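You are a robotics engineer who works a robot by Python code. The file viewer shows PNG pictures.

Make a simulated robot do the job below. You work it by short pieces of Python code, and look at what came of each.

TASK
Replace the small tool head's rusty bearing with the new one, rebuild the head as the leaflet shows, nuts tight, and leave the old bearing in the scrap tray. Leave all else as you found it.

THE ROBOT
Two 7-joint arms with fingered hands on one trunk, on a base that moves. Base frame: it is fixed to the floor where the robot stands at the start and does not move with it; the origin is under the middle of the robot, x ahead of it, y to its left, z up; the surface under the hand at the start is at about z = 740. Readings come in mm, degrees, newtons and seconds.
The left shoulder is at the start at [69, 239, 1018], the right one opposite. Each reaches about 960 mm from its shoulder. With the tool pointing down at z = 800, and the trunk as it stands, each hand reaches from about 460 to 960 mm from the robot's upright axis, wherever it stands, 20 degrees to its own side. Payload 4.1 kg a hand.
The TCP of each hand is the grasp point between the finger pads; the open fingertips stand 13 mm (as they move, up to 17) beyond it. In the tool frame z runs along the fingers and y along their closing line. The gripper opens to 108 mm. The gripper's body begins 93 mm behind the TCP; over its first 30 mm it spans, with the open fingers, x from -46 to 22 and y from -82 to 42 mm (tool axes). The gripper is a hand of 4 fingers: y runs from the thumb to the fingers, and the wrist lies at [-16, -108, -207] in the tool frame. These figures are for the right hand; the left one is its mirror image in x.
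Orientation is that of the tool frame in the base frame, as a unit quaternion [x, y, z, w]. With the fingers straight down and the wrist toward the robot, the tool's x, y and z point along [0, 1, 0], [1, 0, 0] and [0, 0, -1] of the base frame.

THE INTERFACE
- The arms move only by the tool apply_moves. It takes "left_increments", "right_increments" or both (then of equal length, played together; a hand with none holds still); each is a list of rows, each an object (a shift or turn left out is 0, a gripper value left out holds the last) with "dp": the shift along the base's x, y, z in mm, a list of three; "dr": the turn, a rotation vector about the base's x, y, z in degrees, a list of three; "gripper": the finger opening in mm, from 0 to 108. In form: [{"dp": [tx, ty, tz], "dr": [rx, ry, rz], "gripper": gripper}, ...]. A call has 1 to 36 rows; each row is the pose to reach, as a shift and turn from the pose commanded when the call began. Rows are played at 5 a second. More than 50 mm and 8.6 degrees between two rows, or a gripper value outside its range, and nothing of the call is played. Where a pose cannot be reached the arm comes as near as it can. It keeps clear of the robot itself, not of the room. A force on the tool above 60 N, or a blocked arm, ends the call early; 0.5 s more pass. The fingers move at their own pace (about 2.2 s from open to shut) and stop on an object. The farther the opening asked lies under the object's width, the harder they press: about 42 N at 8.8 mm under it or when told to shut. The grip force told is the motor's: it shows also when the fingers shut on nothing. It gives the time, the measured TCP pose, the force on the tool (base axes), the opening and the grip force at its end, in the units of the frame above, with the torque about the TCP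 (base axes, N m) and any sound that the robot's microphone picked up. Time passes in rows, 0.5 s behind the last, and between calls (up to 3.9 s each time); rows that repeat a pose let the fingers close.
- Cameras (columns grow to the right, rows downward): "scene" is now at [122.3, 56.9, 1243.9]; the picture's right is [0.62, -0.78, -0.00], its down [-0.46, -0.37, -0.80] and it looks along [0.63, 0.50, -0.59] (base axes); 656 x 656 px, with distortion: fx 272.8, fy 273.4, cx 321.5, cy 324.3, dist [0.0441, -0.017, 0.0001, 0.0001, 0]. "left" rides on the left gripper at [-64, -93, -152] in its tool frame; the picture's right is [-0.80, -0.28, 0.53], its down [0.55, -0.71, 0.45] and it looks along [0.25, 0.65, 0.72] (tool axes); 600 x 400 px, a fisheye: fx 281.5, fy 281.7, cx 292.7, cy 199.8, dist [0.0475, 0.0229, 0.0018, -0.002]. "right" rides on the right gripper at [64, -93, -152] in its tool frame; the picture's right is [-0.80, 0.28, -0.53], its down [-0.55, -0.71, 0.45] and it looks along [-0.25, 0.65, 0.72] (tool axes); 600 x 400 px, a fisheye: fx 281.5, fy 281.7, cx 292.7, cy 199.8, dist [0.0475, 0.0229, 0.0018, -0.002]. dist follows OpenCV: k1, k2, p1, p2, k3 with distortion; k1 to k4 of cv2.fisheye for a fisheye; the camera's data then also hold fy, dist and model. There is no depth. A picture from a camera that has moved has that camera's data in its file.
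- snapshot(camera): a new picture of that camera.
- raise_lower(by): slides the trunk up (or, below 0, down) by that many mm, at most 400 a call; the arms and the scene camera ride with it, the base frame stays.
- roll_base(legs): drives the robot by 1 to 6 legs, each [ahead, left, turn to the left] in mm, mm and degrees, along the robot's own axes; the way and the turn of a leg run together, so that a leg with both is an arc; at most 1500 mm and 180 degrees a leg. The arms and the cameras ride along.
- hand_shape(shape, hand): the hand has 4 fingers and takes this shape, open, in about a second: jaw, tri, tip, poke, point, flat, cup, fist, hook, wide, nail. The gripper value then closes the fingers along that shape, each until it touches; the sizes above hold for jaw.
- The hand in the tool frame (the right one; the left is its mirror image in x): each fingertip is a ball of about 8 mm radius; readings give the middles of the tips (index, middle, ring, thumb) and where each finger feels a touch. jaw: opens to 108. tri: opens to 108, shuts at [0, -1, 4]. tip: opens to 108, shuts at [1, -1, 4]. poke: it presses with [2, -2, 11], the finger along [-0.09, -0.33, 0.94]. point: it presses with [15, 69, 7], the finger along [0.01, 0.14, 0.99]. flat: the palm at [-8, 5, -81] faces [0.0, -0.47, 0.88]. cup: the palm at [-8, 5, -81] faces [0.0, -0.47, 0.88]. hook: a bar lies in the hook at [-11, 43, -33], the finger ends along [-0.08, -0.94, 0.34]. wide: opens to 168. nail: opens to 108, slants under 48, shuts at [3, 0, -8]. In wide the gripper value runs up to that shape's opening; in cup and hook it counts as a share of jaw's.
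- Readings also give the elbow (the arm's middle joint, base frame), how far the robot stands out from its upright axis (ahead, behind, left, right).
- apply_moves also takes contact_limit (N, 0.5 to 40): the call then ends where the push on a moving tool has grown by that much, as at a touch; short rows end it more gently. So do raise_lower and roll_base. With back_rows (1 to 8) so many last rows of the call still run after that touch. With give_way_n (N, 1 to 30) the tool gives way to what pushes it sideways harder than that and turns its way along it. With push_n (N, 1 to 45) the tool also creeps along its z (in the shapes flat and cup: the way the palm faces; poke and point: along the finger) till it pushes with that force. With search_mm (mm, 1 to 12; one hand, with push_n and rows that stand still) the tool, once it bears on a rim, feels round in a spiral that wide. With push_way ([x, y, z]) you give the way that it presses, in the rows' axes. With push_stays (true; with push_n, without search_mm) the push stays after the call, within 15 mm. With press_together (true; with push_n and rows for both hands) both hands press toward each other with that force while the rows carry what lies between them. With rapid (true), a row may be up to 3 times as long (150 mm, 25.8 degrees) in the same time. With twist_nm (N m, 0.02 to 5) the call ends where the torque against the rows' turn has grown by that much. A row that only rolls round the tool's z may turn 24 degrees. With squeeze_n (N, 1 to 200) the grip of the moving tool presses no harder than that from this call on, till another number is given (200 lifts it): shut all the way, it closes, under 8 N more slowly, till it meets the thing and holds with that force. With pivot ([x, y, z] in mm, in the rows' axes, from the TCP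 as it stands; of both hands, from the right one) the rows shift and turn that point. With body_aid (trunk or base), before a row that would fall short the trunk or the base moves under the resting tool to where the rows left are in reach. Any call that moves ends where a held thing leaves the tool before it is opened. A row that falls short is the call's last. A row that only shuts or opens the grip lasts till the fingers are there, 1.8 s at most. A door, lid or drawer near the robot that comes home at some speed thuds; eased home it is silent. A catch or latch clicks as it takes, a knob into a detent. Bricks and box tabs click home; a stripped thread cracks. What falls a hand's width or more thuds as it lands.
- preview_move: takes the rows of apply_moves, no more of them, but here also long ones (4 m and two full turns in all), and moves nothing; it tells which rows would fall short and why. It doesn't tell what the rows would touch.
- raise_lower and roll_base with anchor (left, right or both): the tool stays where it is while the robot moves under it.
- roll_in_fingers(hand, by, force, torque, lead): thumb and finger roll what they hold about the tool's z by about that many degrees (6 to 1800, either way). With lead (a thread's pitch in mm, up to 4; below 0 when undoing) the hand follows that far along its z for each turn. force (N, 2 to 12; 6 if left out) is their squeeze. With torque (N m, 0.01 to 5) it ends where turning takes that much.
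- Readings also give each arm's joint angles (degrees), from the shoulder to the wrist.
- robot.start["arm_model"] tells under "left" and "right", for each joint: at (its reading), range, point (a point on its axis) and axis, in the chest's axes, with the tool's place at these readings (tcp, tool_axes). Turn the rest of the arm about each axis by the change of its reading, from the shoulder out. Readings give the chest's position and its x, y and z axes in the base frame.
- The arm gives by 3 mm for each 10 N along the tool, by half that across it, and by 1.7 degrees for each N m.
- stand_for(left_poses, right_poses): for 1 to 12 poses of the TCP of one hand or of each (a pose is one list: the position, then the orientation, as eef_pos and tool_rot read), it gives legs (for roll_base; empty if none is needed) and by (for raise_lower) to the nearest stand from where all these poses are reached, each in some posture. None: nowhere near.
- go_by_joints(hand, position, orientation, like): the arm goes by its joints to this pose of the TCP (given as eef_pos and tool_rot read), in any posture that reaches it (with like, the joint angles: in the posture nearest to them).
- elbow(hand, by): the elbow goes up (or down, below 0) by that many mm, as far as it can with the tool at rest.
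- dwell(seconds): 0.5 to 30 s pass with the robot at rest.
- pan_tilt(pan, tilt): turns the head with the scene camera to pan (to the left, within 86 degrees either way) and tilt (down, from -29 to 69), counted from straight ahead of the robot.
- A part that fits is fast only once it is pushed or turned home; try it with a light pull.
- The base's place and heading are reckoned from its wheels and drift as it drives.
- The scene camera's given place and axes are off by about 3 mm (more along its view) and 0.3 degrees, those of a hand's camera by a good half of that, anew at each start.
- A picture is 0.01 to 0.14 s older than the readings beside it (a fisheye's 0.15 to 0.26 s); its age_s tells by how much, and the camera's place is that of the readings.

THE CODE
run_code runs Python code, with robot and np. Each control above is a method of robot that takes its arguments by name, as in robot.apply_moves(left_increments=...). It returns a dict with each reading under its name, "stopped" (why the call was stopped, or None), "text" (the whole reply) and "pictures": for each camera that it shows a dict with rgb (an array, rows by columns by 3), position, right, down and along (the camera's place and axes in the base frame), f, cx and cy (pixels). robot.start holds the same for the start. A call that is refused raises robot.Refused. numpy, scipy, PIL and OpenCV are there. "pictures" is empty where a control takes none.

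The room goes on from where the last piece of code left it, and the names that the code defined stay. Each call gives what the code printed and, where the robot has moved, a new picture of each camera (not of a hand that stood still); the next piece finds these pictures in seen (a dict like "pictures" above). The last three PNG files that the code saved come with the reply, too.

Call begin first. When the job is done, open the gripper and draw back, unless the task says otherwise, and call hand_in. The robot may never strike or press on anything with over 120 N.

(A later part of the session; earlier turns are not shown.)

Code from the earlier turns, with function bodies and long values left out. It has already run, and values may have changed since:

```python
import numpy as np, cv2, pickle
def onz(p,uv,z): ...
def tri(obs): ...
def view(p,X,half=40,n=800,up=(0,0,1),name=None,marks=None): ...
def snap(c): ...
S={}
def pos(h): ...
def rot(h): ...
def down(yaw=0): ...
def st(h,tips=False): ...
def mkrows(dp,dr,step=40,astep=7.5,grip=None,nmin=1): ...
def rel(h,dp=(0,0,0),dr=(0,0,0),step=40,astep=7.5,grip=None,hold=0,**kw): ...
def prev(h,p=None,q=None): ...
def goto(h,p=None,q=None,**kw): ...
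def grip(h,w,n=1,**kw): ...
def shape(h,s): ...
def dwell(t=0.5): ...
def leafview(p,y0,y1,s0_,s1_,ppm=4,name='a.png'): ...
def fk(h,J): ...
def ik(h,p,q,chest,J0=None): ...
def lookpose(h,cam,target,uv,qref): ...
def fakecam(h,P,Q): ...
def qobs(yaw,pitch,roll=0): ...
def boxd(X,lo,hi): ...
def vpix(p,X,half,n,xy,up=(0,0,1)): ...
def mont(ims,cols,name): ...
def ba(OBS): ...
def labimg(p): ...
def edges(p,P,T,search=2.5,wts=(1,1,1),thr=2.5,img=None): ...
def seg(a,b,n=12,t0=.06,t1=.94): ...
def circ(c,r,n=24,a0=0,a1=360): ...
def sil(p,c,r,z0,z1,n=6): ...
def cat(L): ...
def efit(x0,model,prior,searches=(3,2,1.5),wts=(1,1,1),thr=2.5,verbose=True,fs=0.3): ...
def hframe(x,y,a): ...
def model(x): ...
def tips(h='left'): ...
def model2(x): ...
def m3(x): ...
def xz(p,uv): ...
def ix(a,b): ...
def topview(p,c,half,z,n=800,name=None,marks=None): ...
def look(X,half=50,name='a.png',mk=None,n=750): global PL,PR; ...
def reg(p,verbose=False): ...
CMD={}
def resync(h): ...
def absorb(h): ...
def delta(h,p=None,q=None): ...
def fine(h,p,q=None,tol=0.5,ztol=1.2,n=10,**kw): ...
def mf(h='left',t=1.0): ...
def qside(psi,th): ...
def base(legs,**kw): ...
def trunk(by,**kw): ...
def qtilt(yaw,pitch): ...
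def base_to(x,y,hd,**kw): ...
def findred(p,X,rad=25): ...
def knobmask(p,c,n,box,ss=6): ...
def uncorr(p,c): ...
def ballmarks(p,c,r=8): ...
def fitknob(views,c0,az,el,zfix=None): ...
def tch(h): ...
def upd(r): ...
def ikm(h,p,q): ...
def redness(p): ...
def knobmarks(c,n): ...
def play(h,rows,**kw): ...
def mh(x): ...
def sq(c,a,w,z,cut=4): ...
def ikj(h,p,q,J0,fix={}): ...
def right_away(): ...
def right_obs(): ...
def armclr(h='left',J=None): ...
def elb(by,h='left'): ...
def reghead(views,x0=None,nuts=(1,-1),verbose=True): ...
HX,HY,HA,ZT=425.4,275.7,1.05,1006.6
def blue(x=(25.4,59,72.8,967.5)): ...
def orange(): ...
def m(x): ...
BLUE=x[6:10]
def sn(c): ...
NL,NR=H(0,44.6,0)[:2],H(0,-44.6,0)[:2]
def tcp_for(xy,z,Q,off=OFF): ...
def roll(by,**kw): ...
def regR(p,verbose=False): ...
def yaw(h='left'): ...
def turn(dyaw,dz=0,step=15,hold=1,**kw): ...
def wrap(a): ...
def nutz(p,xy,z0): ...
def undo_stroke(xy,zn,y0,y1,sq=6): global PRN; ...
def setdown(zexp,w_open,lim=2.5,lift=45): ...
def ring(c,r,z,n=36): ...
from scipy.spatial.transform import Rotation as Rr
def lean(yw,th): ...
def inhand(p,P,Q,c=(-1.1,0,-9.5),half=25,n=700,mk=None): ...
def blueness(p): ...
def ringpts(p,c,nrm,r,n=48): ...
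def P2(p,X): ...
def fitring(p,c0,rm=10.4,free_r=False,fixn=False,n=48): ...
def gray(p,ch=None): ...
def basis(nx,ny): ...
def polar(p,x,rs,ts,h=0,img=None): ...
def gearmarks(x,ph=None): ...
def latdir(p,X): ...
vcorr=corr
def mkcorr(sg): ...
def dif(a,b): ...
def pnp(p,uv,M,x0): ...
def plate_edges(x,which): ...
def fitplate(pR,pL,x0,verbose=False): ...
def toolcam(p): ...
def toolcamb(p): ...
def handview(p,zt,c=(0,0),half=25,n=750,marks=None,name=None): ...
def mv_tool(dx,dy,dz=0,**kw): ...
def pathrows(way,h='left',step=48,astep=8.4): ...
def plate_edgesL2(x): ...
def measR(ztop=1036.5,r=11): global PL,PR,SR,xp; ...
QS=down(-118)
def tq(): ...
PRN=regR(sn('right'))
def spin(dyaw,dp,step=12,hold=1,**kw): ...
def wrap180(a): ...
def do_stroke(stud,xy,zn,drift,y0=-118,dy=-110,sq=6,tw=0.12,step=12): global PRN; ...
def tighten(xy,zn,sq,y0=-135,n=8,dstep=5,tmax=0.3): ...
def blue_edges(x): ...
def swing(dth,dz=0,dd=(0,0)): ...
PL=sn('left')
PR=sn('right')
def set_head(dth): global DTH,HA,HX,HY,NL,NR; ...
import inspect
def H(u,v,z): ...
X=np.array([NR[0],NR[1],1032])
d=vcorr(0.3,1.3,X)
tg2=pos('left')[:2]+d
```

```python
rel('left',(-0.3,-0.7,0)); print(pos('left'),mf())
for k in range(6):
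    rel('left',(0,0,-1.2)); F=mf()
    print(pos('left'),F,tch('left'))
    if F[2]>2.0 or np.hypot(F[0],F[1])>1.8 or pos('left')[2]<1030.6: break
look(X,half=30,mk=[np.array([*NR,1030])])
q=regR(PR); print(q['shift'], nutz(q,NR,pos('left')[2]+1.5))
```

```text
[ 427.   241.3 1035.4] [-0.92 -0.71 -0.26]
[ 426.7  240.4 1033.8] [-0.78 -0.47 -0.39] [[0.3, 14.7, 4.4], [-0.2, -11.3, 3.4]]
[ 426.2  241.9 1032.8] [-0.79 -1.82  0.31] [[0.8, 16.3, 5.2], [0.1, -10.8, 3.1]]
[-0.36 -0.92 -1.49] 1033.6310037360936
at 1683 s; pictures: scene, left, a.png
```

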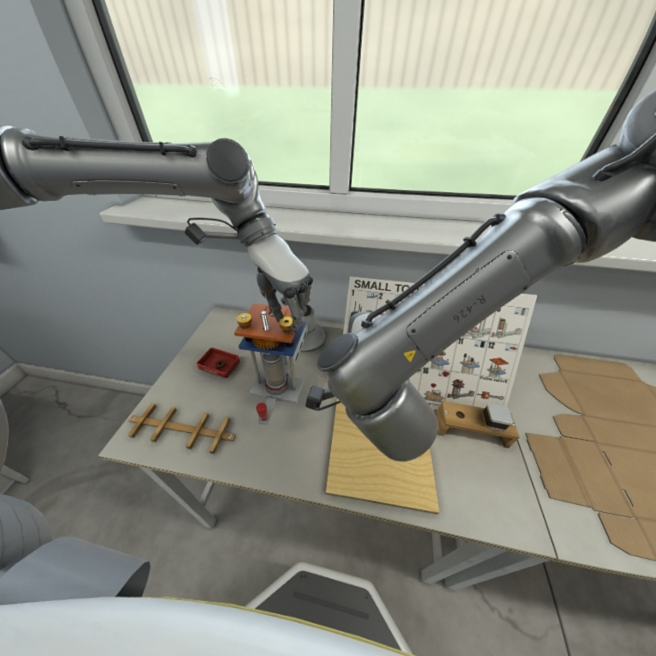

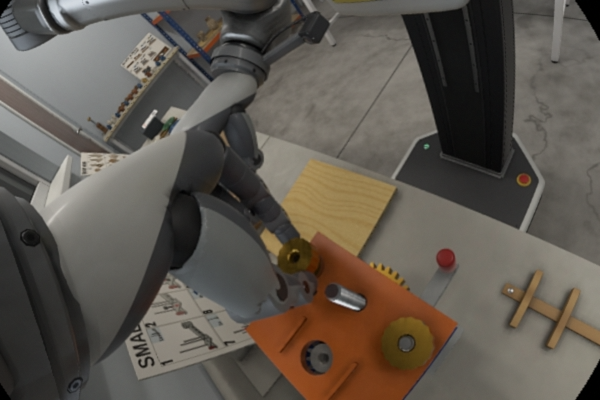

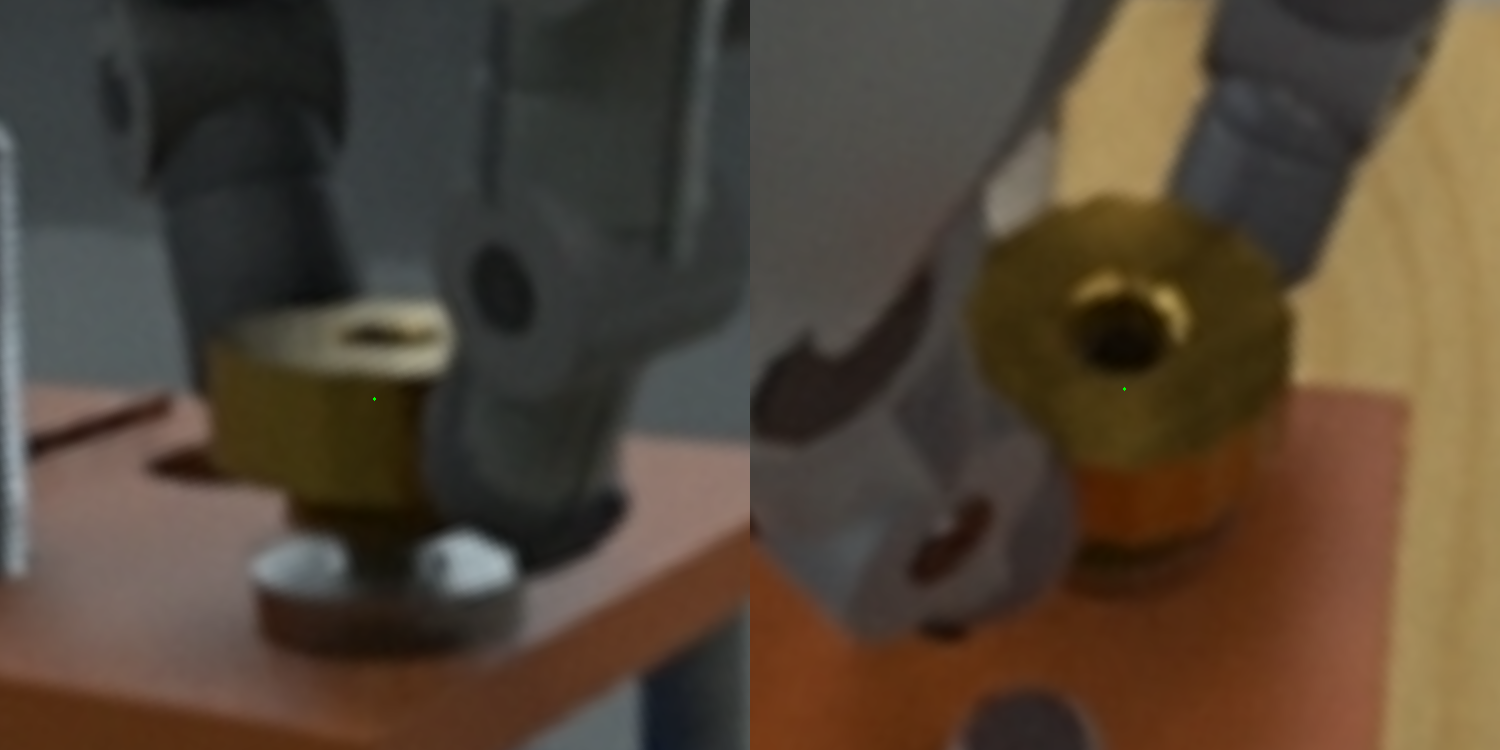

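```python
rel('left',(-0.5,-0.6,0)); print(pos('left'),mf())
for k in range(3):
    rel('left',(0,0,-0.9)); F=mf()
    print(pos('left'),F,tch('left'))
    if F[2]>1.5 or np.hypot(F[0],F[1])>2.2: break
look(X,half=30,mk=[np.array([*NR,1030])])
q=regR(PR); print(q['shift'], nutz(q,NR,pos('left')[2]+1.5))
```

```text
[ 426.4  241.4 1032.6] [-1.11 -1.78 -0.3 ]
[ 426.6  241.  1032.5] [-0.24 -1.16 -0.66] [[0.1, 15.5, 3.9], [0.1, -12.2, 3.2]]
[ 427.   241.1 1031.7] [-0.55 -1.19 -0.39] [[0.0, 15.3, 4.0], [0.1, -12.3, 2.2]]
[ 426.8  239.6 1030.8] [-1.09 -1.99 -0.07] [[0.5, 14.3, 4.1], [0.4, -11.0, 2.8]]
[-0.48 -0.39 -1.25] 1031.4379199920459
at 1691 s; pictures: scene, a.png
```

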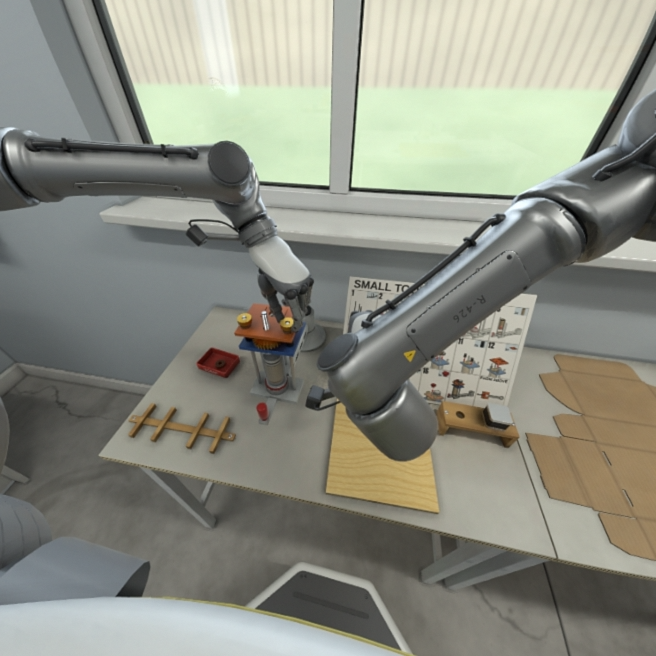

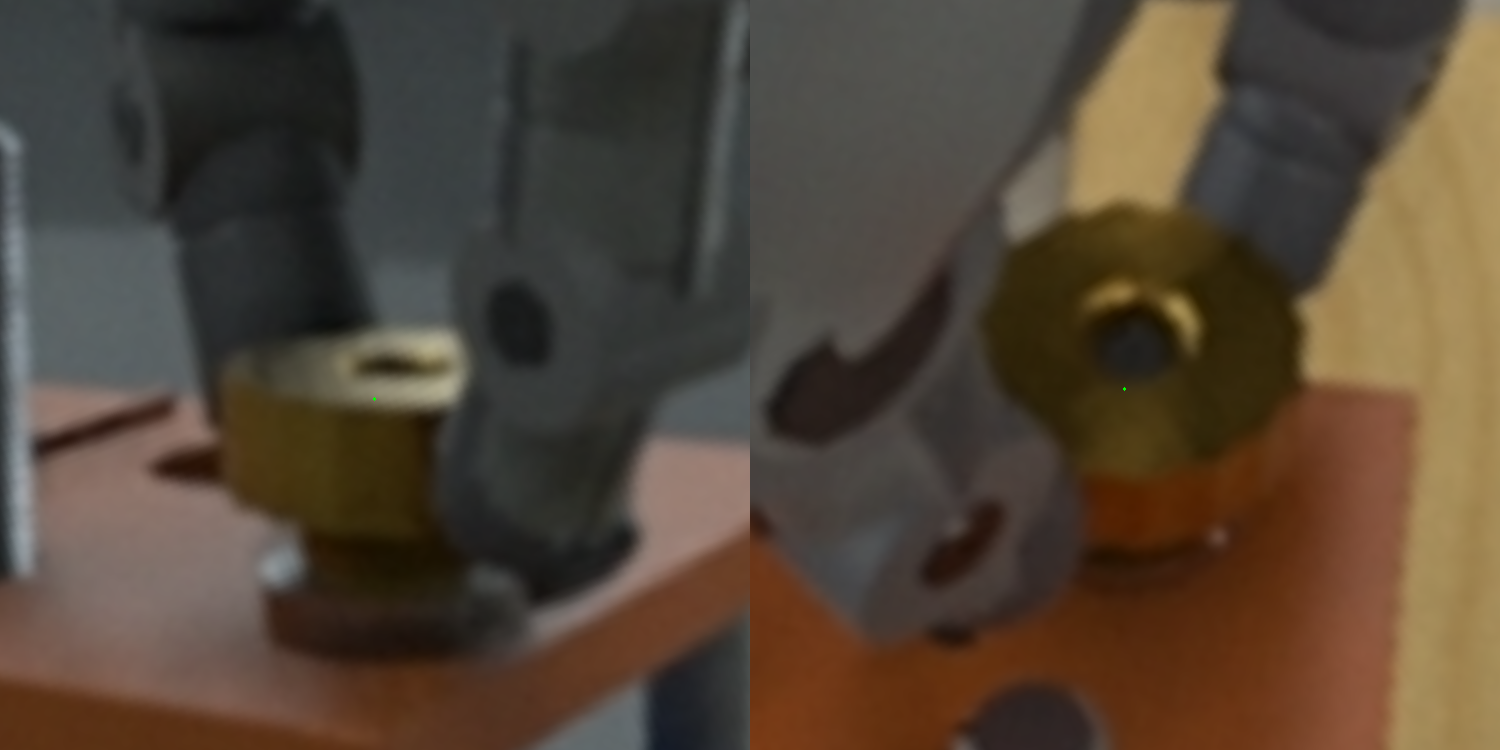

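```python
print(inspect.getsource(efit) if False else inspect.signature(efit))
def fithead(p,d0=None,verbose=False):
    labimg(p); d0=DTH if d0 is None else d0
    def m(x):
        set_head(x[0]); q=dict(p); q['position']=p['position']+x[1:]; return [(q,*blue(BLUE))]
    x,sd=efit([d0,-0.5,-0.5,0],m,[2,0.7,0.7,0.7],searches=(4,2.5,1.5),verbose=verbose); set_head(float(x[0])); return x,sd
print(fithead(PR,verbose=True)); print(HX,HY,NR)
labimg(PL); print(efit([HX,HY,1007,HA],lambda x:[(PL,*plate_edgesL2(x))],(3,3,3,1),searches=(5,3,1.5)))
q=regR(PR); print(q['shift'], nutz(q,NR,1032))
a=view(q,np.array([HX+10,HY,1000]),85,900,marks=[np.array([*NL,1030]),np.array([*NR,1030]),np.array([HX,HY,1048]),H(45.5,0,1006.6)]); a.save('a.png')
```

```text
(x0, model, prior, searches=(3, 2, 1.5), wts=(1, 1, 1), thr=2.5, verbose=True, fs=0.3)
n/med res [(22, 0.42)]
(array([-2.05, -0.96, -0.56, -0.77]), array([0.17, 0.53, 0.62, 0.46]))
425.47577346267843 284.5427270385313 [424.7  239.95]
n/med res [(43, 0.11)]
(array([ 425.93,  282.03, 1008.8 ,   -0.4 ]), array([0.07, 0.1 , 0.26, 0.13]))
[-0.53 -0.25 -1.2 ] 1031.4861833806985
at 1691 s; pictures: a.png
```

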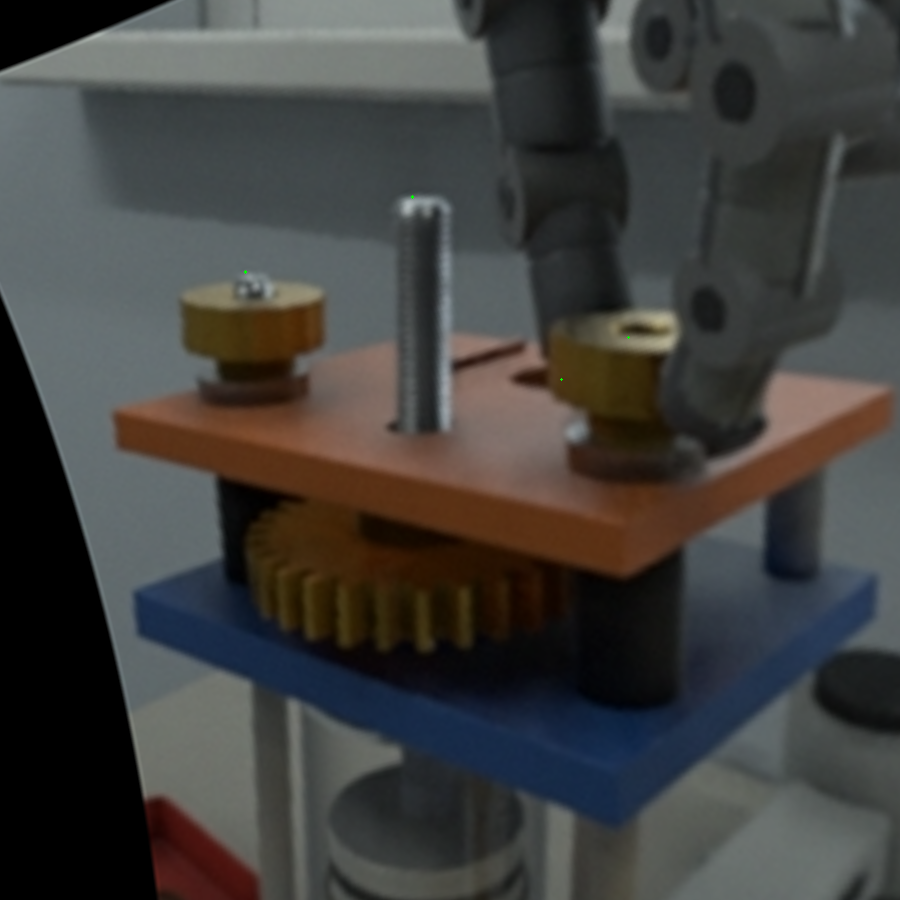

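```python
set_head(-1.45); print(HX,HY,NR)
print(fithead(PR,verbose=True)); print(HX,HY,NR)
set_head(-1.45)
q=regR(PR); print(q['shift'], nutz(q,NR,1032), nutz(q,NL,1026.5))
a=view(q,np.array([HX+10,HY,1000]),85,900,marks=[np.array([*NL,1030]),np.array([*NR,1030]),np.array([HX,HY,1048]),H(45.5,0,1006.6)]); a.save('a.png')
```

```text
425.42108396662866 281.9661487290403 [425.11 237.37]
n/med res [(21, 0.23)]
(array([-2.04, -0.97, -0.57, -0.79]), array([0.17, 0.53, 0.62, 0.46]))
425.4751078672781 284.51749757839616 [424.7  239.92]
[-1.76  0.44 -0.37] 1032.2660309650885 1026.616923826611
at 1691 s; pictures: a.png
```

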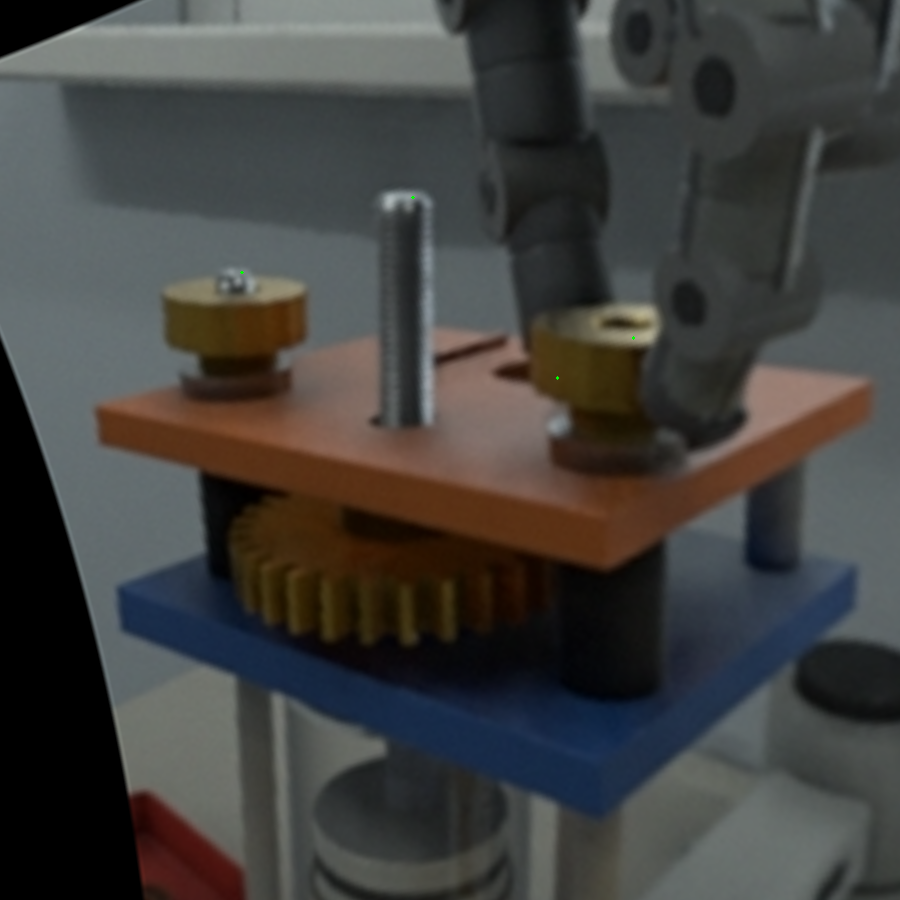

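```python
set_head(-1.65)
def spin_about(dyaw,off,dz=0,step=12,hold=2,**kw):
    Q0=CMD['left'][1]; n=int(np.ceil(abs(dyaw)/step)); rows=[]
    o0=Q0.apply(off)
    for i in range(1,n+1):
        R=Rr.from_euler('z',dyaw*i/n,degrees=True); d=o0-R.apply(o0)
        rows.append({'dr':[0,0,dyaw*i/n],'dp':[float(d[0]),float(d[1]),dz*i/n]})
    return play('left',rows+[rows[-1]]*hold,free=False,**kw)
rel('left',(0,0.3,-0.9)); print(pos('left'),mf())
q=regR(sn('right')); print(nutz(q,NR,1032), nutz(q,NL,1026.5))
spin_about(-110,np.array([0.3,1.6,0]),dz=-0.6,twist_nm=0.15); st('left',True)
look(X,half=30,mk=[np.array([*NR,1030])])
q=regR(PR); print(q['shift'], nutz(q,NR,1032), nutz(q,NL,1026.5))
```

```text
[ 426.3  239.5 1030.4] [ 0.2  -2.78  0.96]
1032.2067908826064 1026.4552476528709
left t 1696.5 pos [ 425.8  237.3 1029.1] rpy [  0.3    0.13 132.31] F [-2.2, -0.7, 0.6] T [-0.02, -0.03, 0.03] w 25.1 gf 5.3 stop: None
   tips [[-0.1, 20.6, 4.6], [8.6, -2.9, -61.5], [27.7, -4.7, -68.9], [1.2, -17.3, 2.0]] J [107.2, 48.8, -89.6, 112.9, 130.2, -106.6, -145.5] elb [349.7, 445.7, 1328.4]
   > left_mean force: [-1.61, -0.25, 1.72]
   > left_touch: [[0.1, 13.7, 4.1], -, -, [1.1, -11.8, 1.9]]
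   > right_mean force: [-0.19, -0.01, -0.33]
   > left joints allow a turn about the tool's z of: [40.0, -160.0]
[-1.51  0.09  1.31] 1032.9189993701784 1027.3501791338736
at 1697 s; pictures: scene, left, a.png
```

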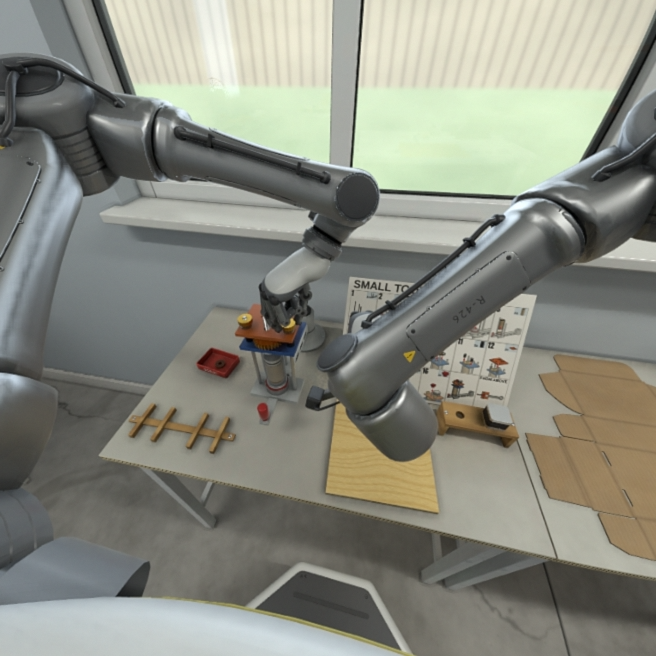

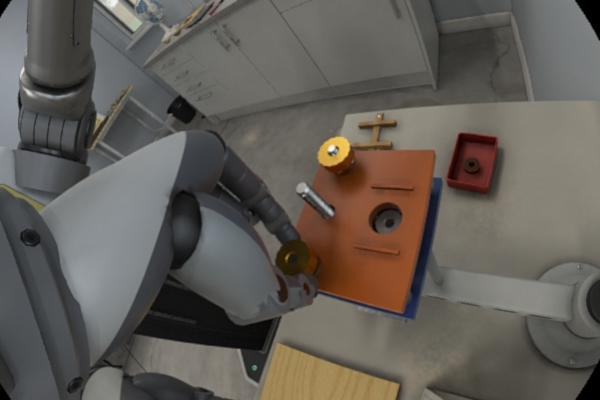

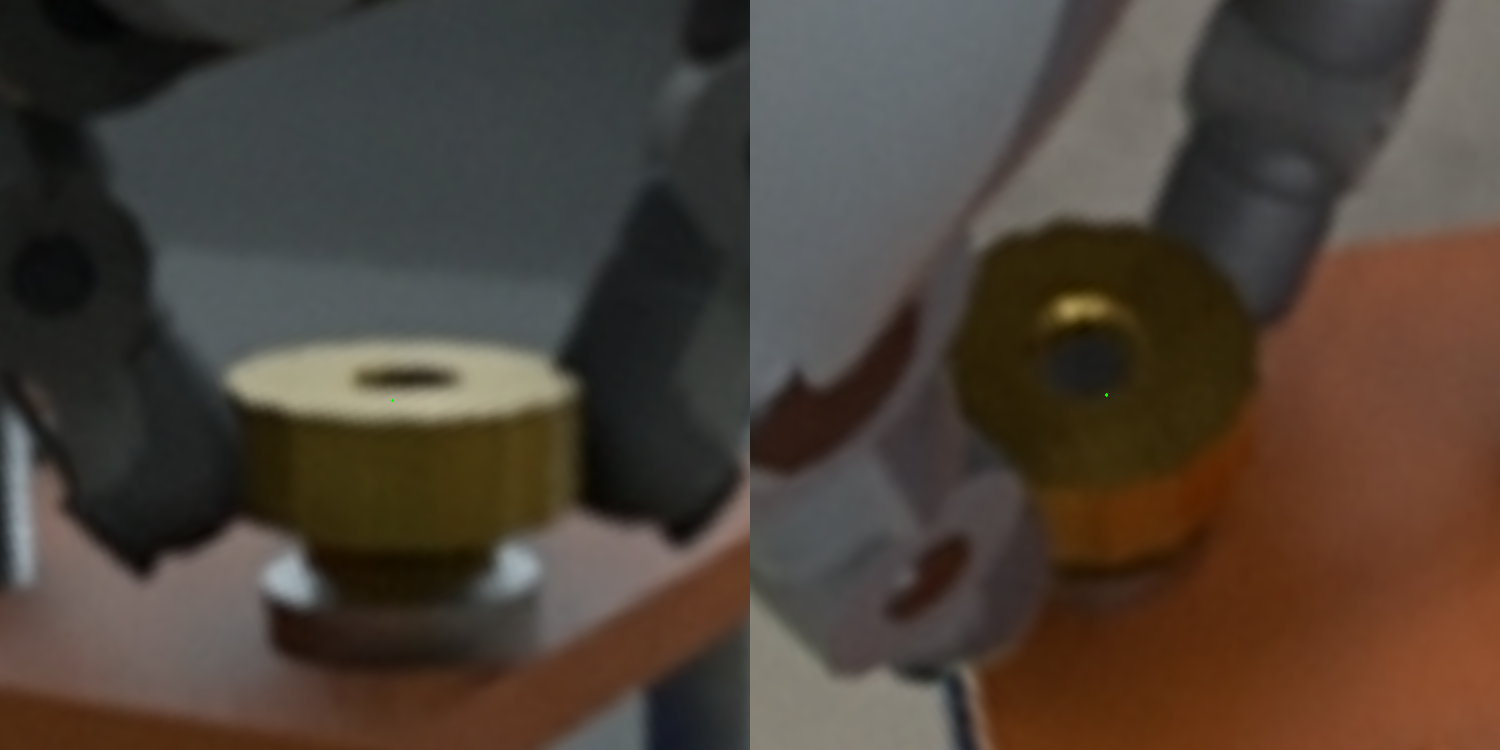

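```python
grip('left',36,n=2); st('left')
pa=sn('left'); Pa=pos('left').copy(); Qa=rot('left')
q=regR(sn('right')); print(q['shift'], nutz(q,NR,1032), nutz(q,NL,1026.5))
turn(110,step=20,hold=1); st('left')
pb=sn('left'); Pb=pos('left').copy(); Qb=rot('left')
zt=Pa[2]-1032
mont([handview(pa,Pa[2]-1032,half=30,marks=[(0.4,-0.8)]),handview(pb,Pb[2]-1032,half=30,marks=[(0.4,-0.8)])],2,'a.png')
```

```text
left t 1700.9 pos [ 426.5  237.9 1027.5] rpy [  0.3    0.13 132.31] F [-0.5, 1.2, -0.3] T [-0.02, 0.02, -0.01] w 35.7 gf 0.0 stop: None
   > left_mean force: [-0.48, -0.3, 0.29]
   > right_mean force: [0.2, -0.05, 0.07]
   > left joints allow a turn about the tool's z of: [40.0, -160.0]
[-0.76  1.96  0.25] 1031.8243695387423 1026.0634826538537
left t 1702.9 pos [ 426.7  237.  1028.6] rpy [  -0.14    0.08 -118.24] F [0.9, 0.8, -0.2] T [0.02, -0.03, 0.01] w 36.0 gf 0.1 stop: None
   > left joints allow a turn about the tool's z of: [150.0, -50.0]
at 1703 s; pictures: scene, left, a.png
```

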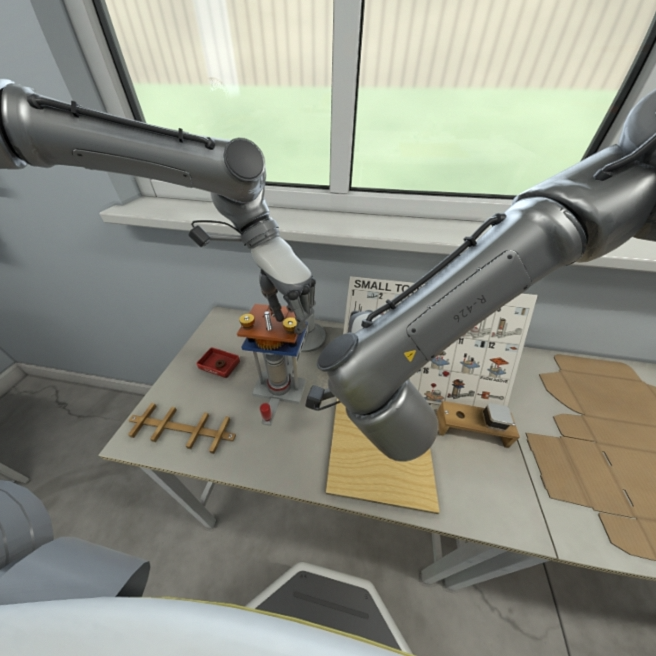

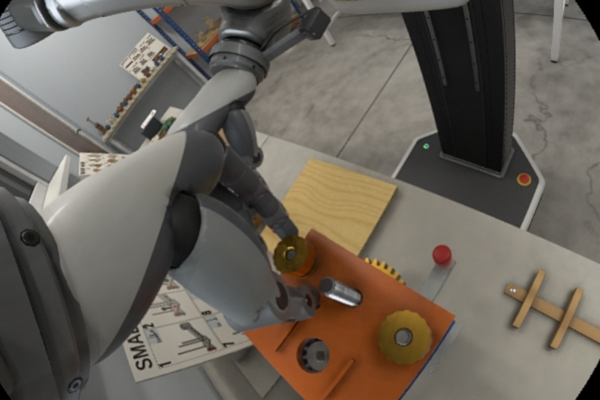

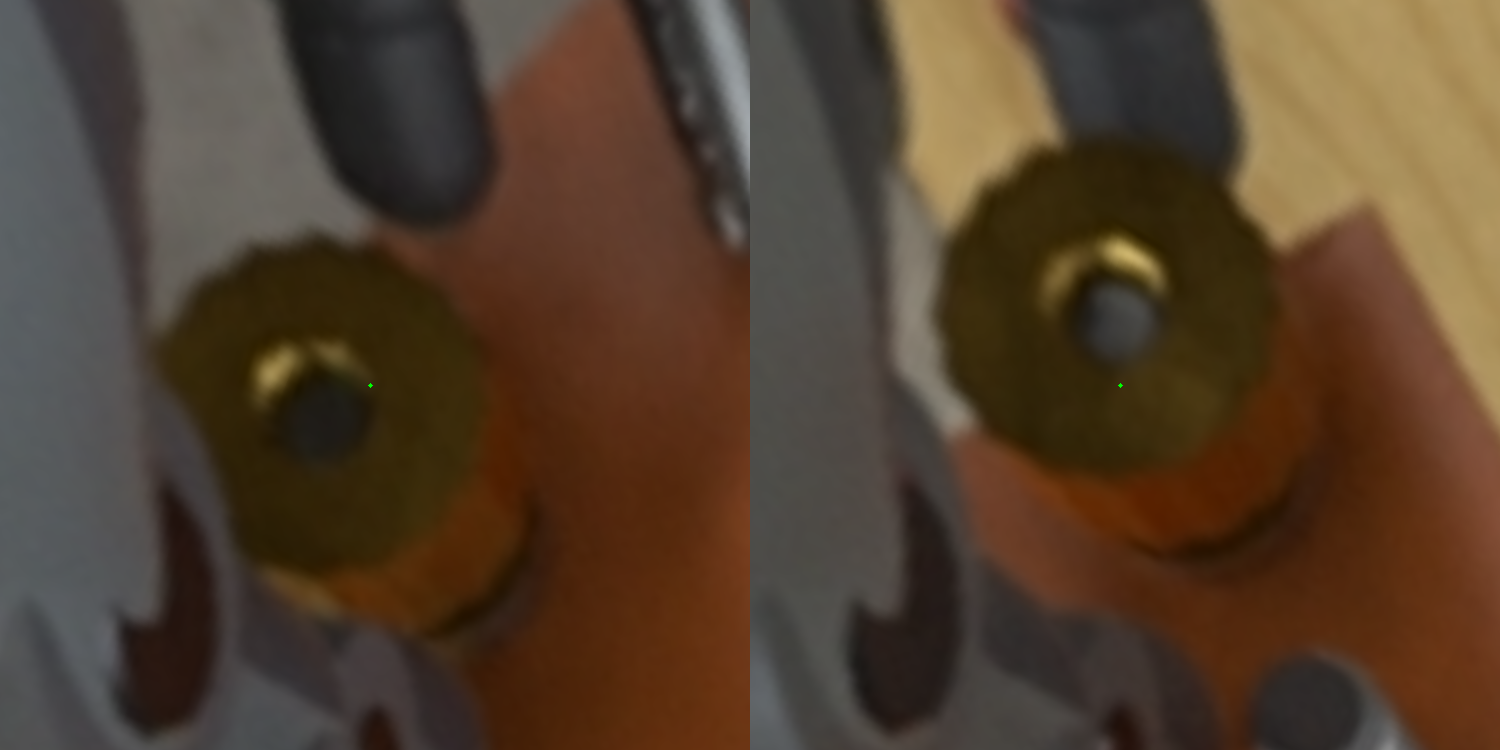

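```python
print(S['text'][:1500] if 'text' in S else S.keys())
set_head(-0.2)
PL=pb; labimg(PL); print(efit([HX,HY,1007,HA],lambda x:[(PL,*plate_edgesL2(x))],(3,3,3,1),searches=(7,4,1.5)))
labimg(pa); print(efit([HX,HY,1007,HA],lambda x:[(pa,*plate_edgesL2(x))],(3,3,3,1),searches=(7,4,1.5)))
set_head(0.0)
q=regR(sn('right')); print(q['shift'], nutz(q,NR,1032), nutz(q,NL,1026.5))
a=view(q,np.array([HX+10,HY,1000]),85,900,marks=[np.array([*NL,1030]),np.array([*NR,1030]),np.array([HX,HY,1048]),H(45.5,0,1006.6)]); a.save('a.png')
```

```text
time_s: 1702.9
left_eef_pos: [426.7, 237.0, 1028.6]
left_tool_rot: [0.97, -0.244, -0.001, -0.001]
left_ft_force: [0.9, 0.8, -0.2]
left_wrist_torque: [0.02, -0.03, 0.01]
left_gripper_width: 36.0
left_gripper_force: 0.1
left_shape: tip
left_fingertips: [[0.3, 25.9, 4.4], [9.1, -4.0, -51.4], [27.2, -7.4, -60.6], [2.4, -25.4, 3.4]]
left_joint angles: [110.7, 69.4, -100.6, 115.0, 148.5, -58.8, -72.2]
left_elbow: [267.7, 555.4, 1350.9]
right_eef_pos: [435.7, 115.8, 993.3]
right_tool_rot: [0.63, 0.714, 0.27, 0.145]
right_ft_force: [0.6, 0.5, 0.1]
right_wrist_torque: [0.03, 0.01, -0.03]
right_gripper_width: 10.3
right_gripper_force: 0.0
right_shape: tip
right_fingertips: [[0.9, 13.6, 3.4], [-9.5, -4.1, -50.9], [-26.6, -8.3, -60.4], [0.1, -14.0, 2.5]]
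right_joint angles: [111.5, 28.0, -99.2, 135.9, -150.9, 99.3, -43.3]
right_elbow: [373.0, -149.1, 1324.4]
left joints allow a turn about the tool's z of: [150.0, -50.0]
trunk travel left (down, up): [-663.0, 277.0]
robot x, y, heading: [-72.9, 83.1, -0.5]
stands out: [623.0, 289.0, 557.0, 313.0]
chest position: [-66.8, 83.3, 1153.7]
chest axes: [[1.0, -0.0039, -0.0044], [0.0039, 1.0, -0.0009], [0.0044, 0.0008, 1.0]]
head pan, tilt: [12.0, 42.1]
n/med res [(41, 0.12)]
(array([ 426.39,  276.73, 1010.81,    0.95]), array([0.08, 0.1 , 0.26, 0.13]))
n/med res [(59, 0.24)]
(array([ 421.66,  278.16, 1006.34,    0.86]), array([0.11, 0.17, 0.25, 0.16]))
[-0.44  0.27 -0.15] 1031.5451154342754 1026.3940819562026
at 1703 s; pictures: a.png
```

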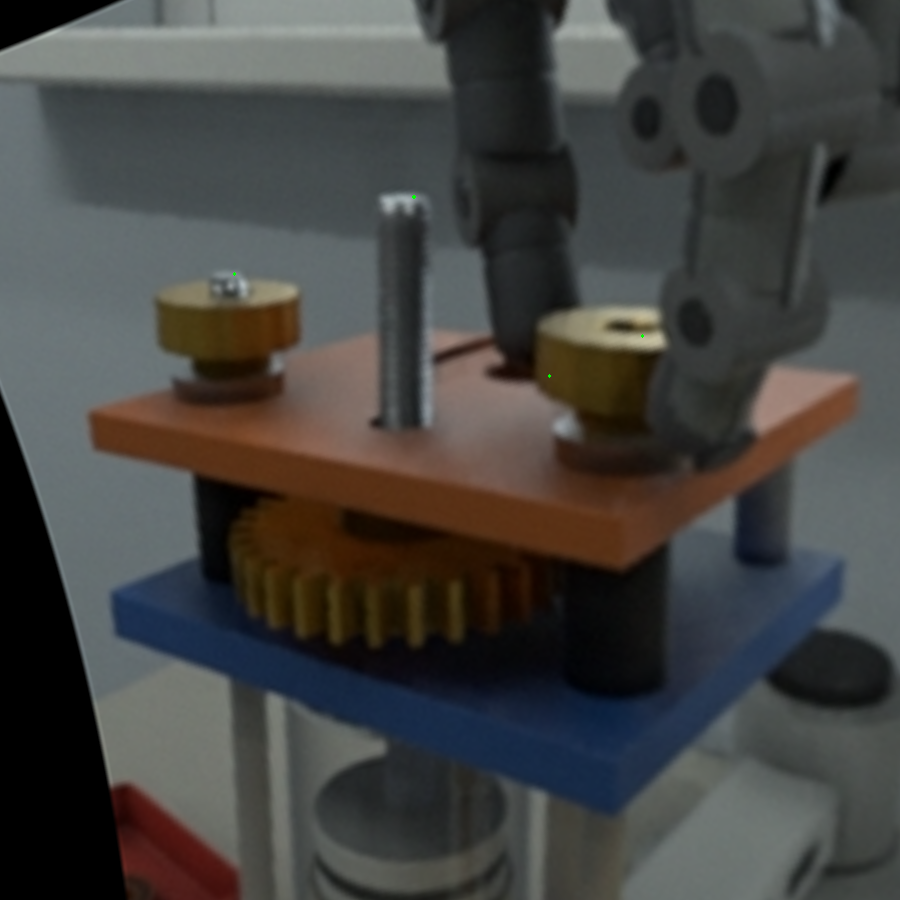

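```python
fine('left',np.array([425.6,231.0,1030.0]),QS,tol=0.5,n=3); dwell(1.0); st('left')
pb=sn('left'); Pb=pos('left').copy()
labimg(pb); print(efit([HX,HY,1007,HA],lambda x:[(pb,*plate_edgesL2(x))],(3,3,3,1),searches=(7,4,1.5)))
q=regR(sn('right')); print(q['shift'], nutz(q,NR,1032), nutz(q,NL,1026.5))
a=view(q,np.array([HX+10,HY,1000]),85,750,marks=[np.array([*NL,1030]),np.array([*NR,1030]),np.array([HX,HY,1048]),H(45.5,0,1006.6)])
mont([a,handview(pb,Pb[2]-1031.7,half=30,marks=[(0.4,-0.8)])],2,'a.png')
```

```text
left t 1706.6 pos [ 425.5  231.4 1028.3] rpy [   0.19    0.17 -118.13] F [-0.5, 0.1, 0.7] T [-0.01, 0.01, 0.01] w 36.0 gf 0.0 stop: None
   > left_mean force: [0.31, -0.06, -0.02]
   > right_mean force: [0.16, -0.28, 0.08]
n/med res [(44, 0.15)]
(array([ 425.84,  276.44, 1008.47,    0.93]), array([0.08, 0.1 , 0.27, 0.12]))
[-0.44  0.27 -0.22] 1031.4352280791315 1026.3140298863689
at 1707 s; pictures: scene, left, a.png
```

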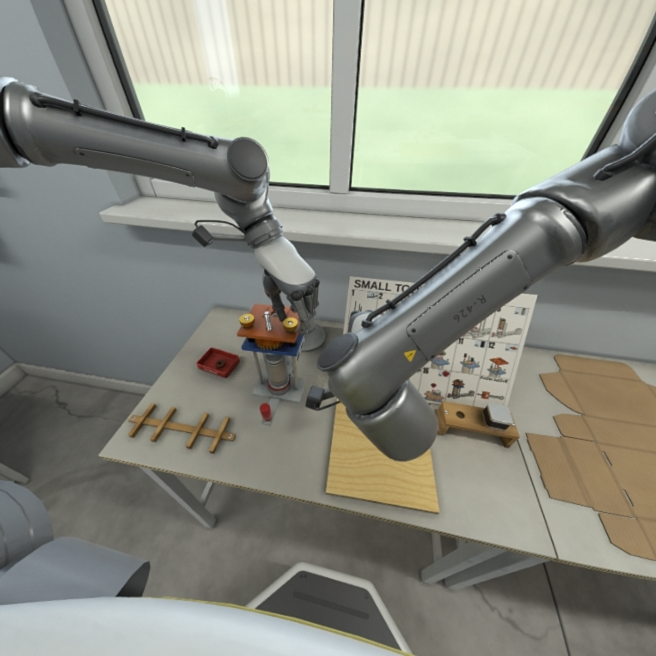

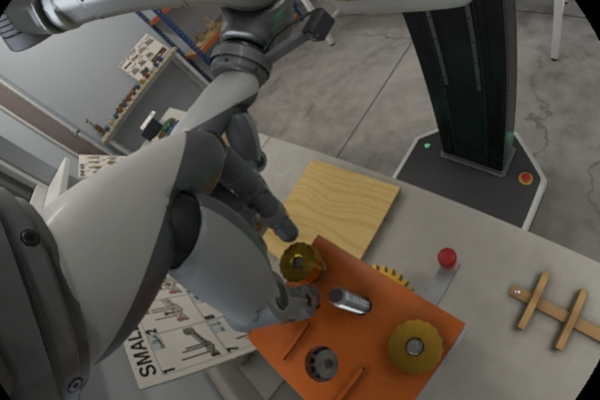

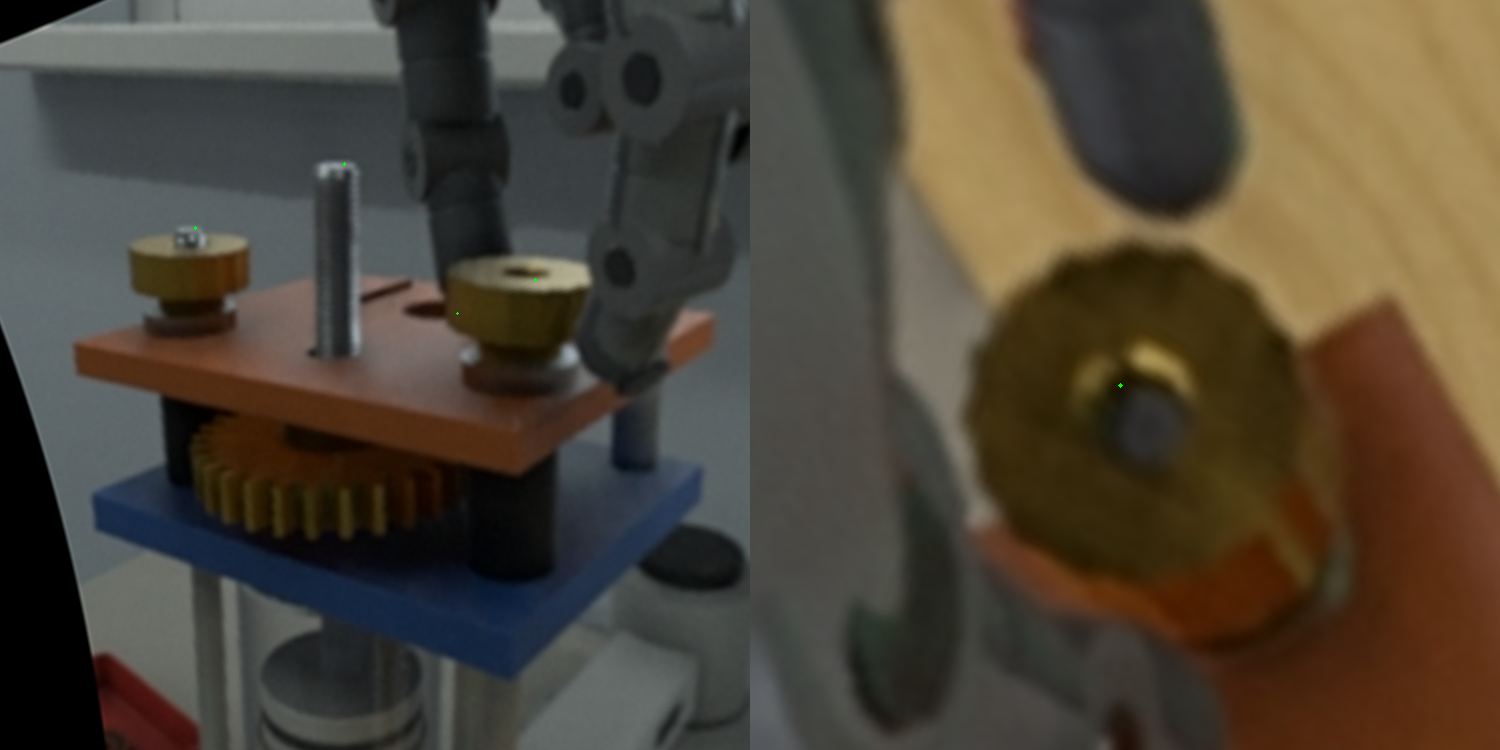

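```python
set_head(-0.3); print(NR)
zn=1031.6; xy=np.array([426.0,232.3]); drift=(-0.5,0.3)
for k in range(3):
    z,stp=do_stroke(NR,xy,zn,drift); zl=nutz(PRN,NL,1026.5); print('   left nut',round(zl,2),'shift',PRN['shift'])
    zn=0.5*(zn-0.38)+0.5*(z-zl+1026.5)
    if stp: break
look(np.array([*NR,1025]),half=30,mk=[np.array([*NR,1030])])
```

```text
[425.98 232.4 ]
z 1030.25 yaw 132 F0 [ 0.05 -0.22 -0.07] F1 [-0.8 -0.7 -0.5] Tz 0.02 w 24.0 touch z [2.9, 2.5] 
   left nut 1025.29 shift [-0.   -0.42 -1.01]
z 1029.69 yaw 132 F0 [-0.05 -0.63  0.24] F1 [ 0.1  1.3 -0.4] Tz -0.03 w 22.0 touch z [5.0, 3.4] 
   left nut 1025.12 shift [-0.15 -0.42 -1.13]
z 1029.48 yaw 132 F0 [-0.36 -0.53  0.26] F1 [-0.5  0.8 -0.2] Tz 0.01 w 22.3 touch z [3.2, 3.0] 
   left nut 1025.24 shift [-0.01 -0.64 -0.97]
at 1731 s; pictures: scene, left, a.png
```

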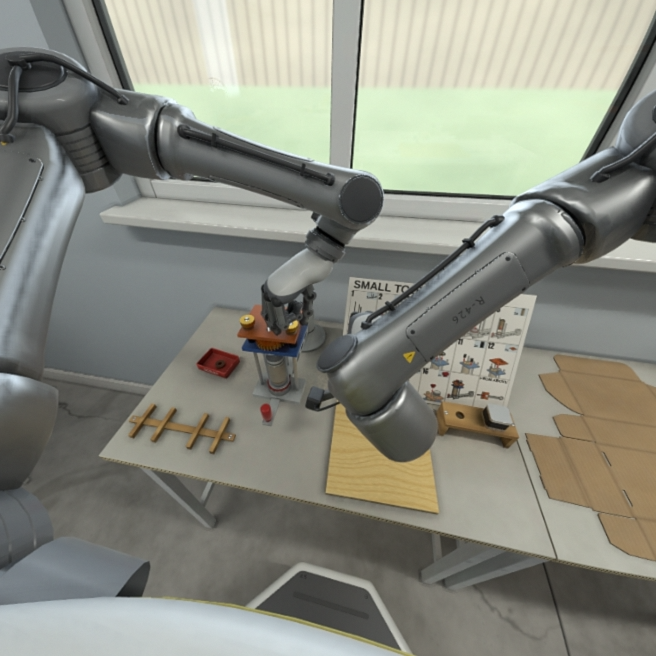

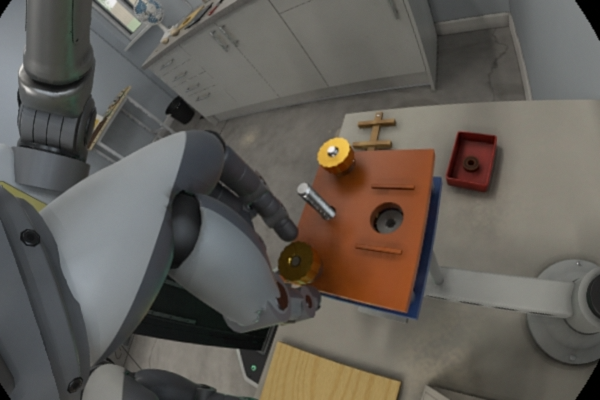

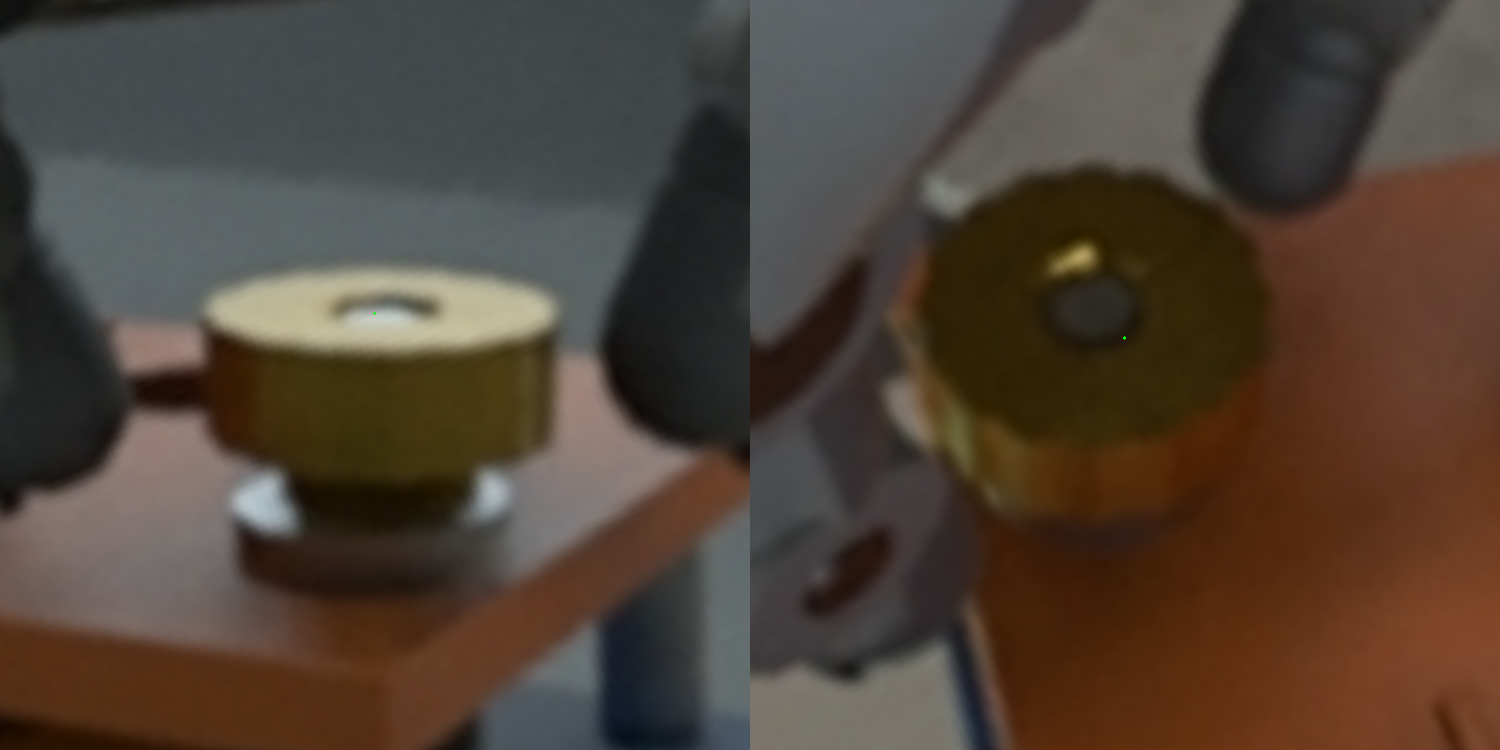

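```python
ims=[]
for yw in (-228,-173,-118):
    d=wrap180(yw-yaw('left'))
    if abs(d)>5: turn(d,step=20,hold=2)
    p=sn('left'); P=pos('left').copy(); print(P,yaw('left'),CMD['left'][0])
    ims.append(handview(p,-1.6,half=25,n=500,marks=[(0.4,-0.8)]))
mont(ims,3,'a.png')
```

```text
[ 425.1  231.9 1029.5] 131.94345939858343 [ 425.5   232.6  1028.92]
[ 425.6  231.6 1029.4] -172.70593087709423 [ 425.5   232.6  1028.92]
[ 425.6  231.6 1029.3] -118.23963943870942 [ 425.5   232.6  1028.92]
at 1734 s; pictures: scene, left, a.png
```

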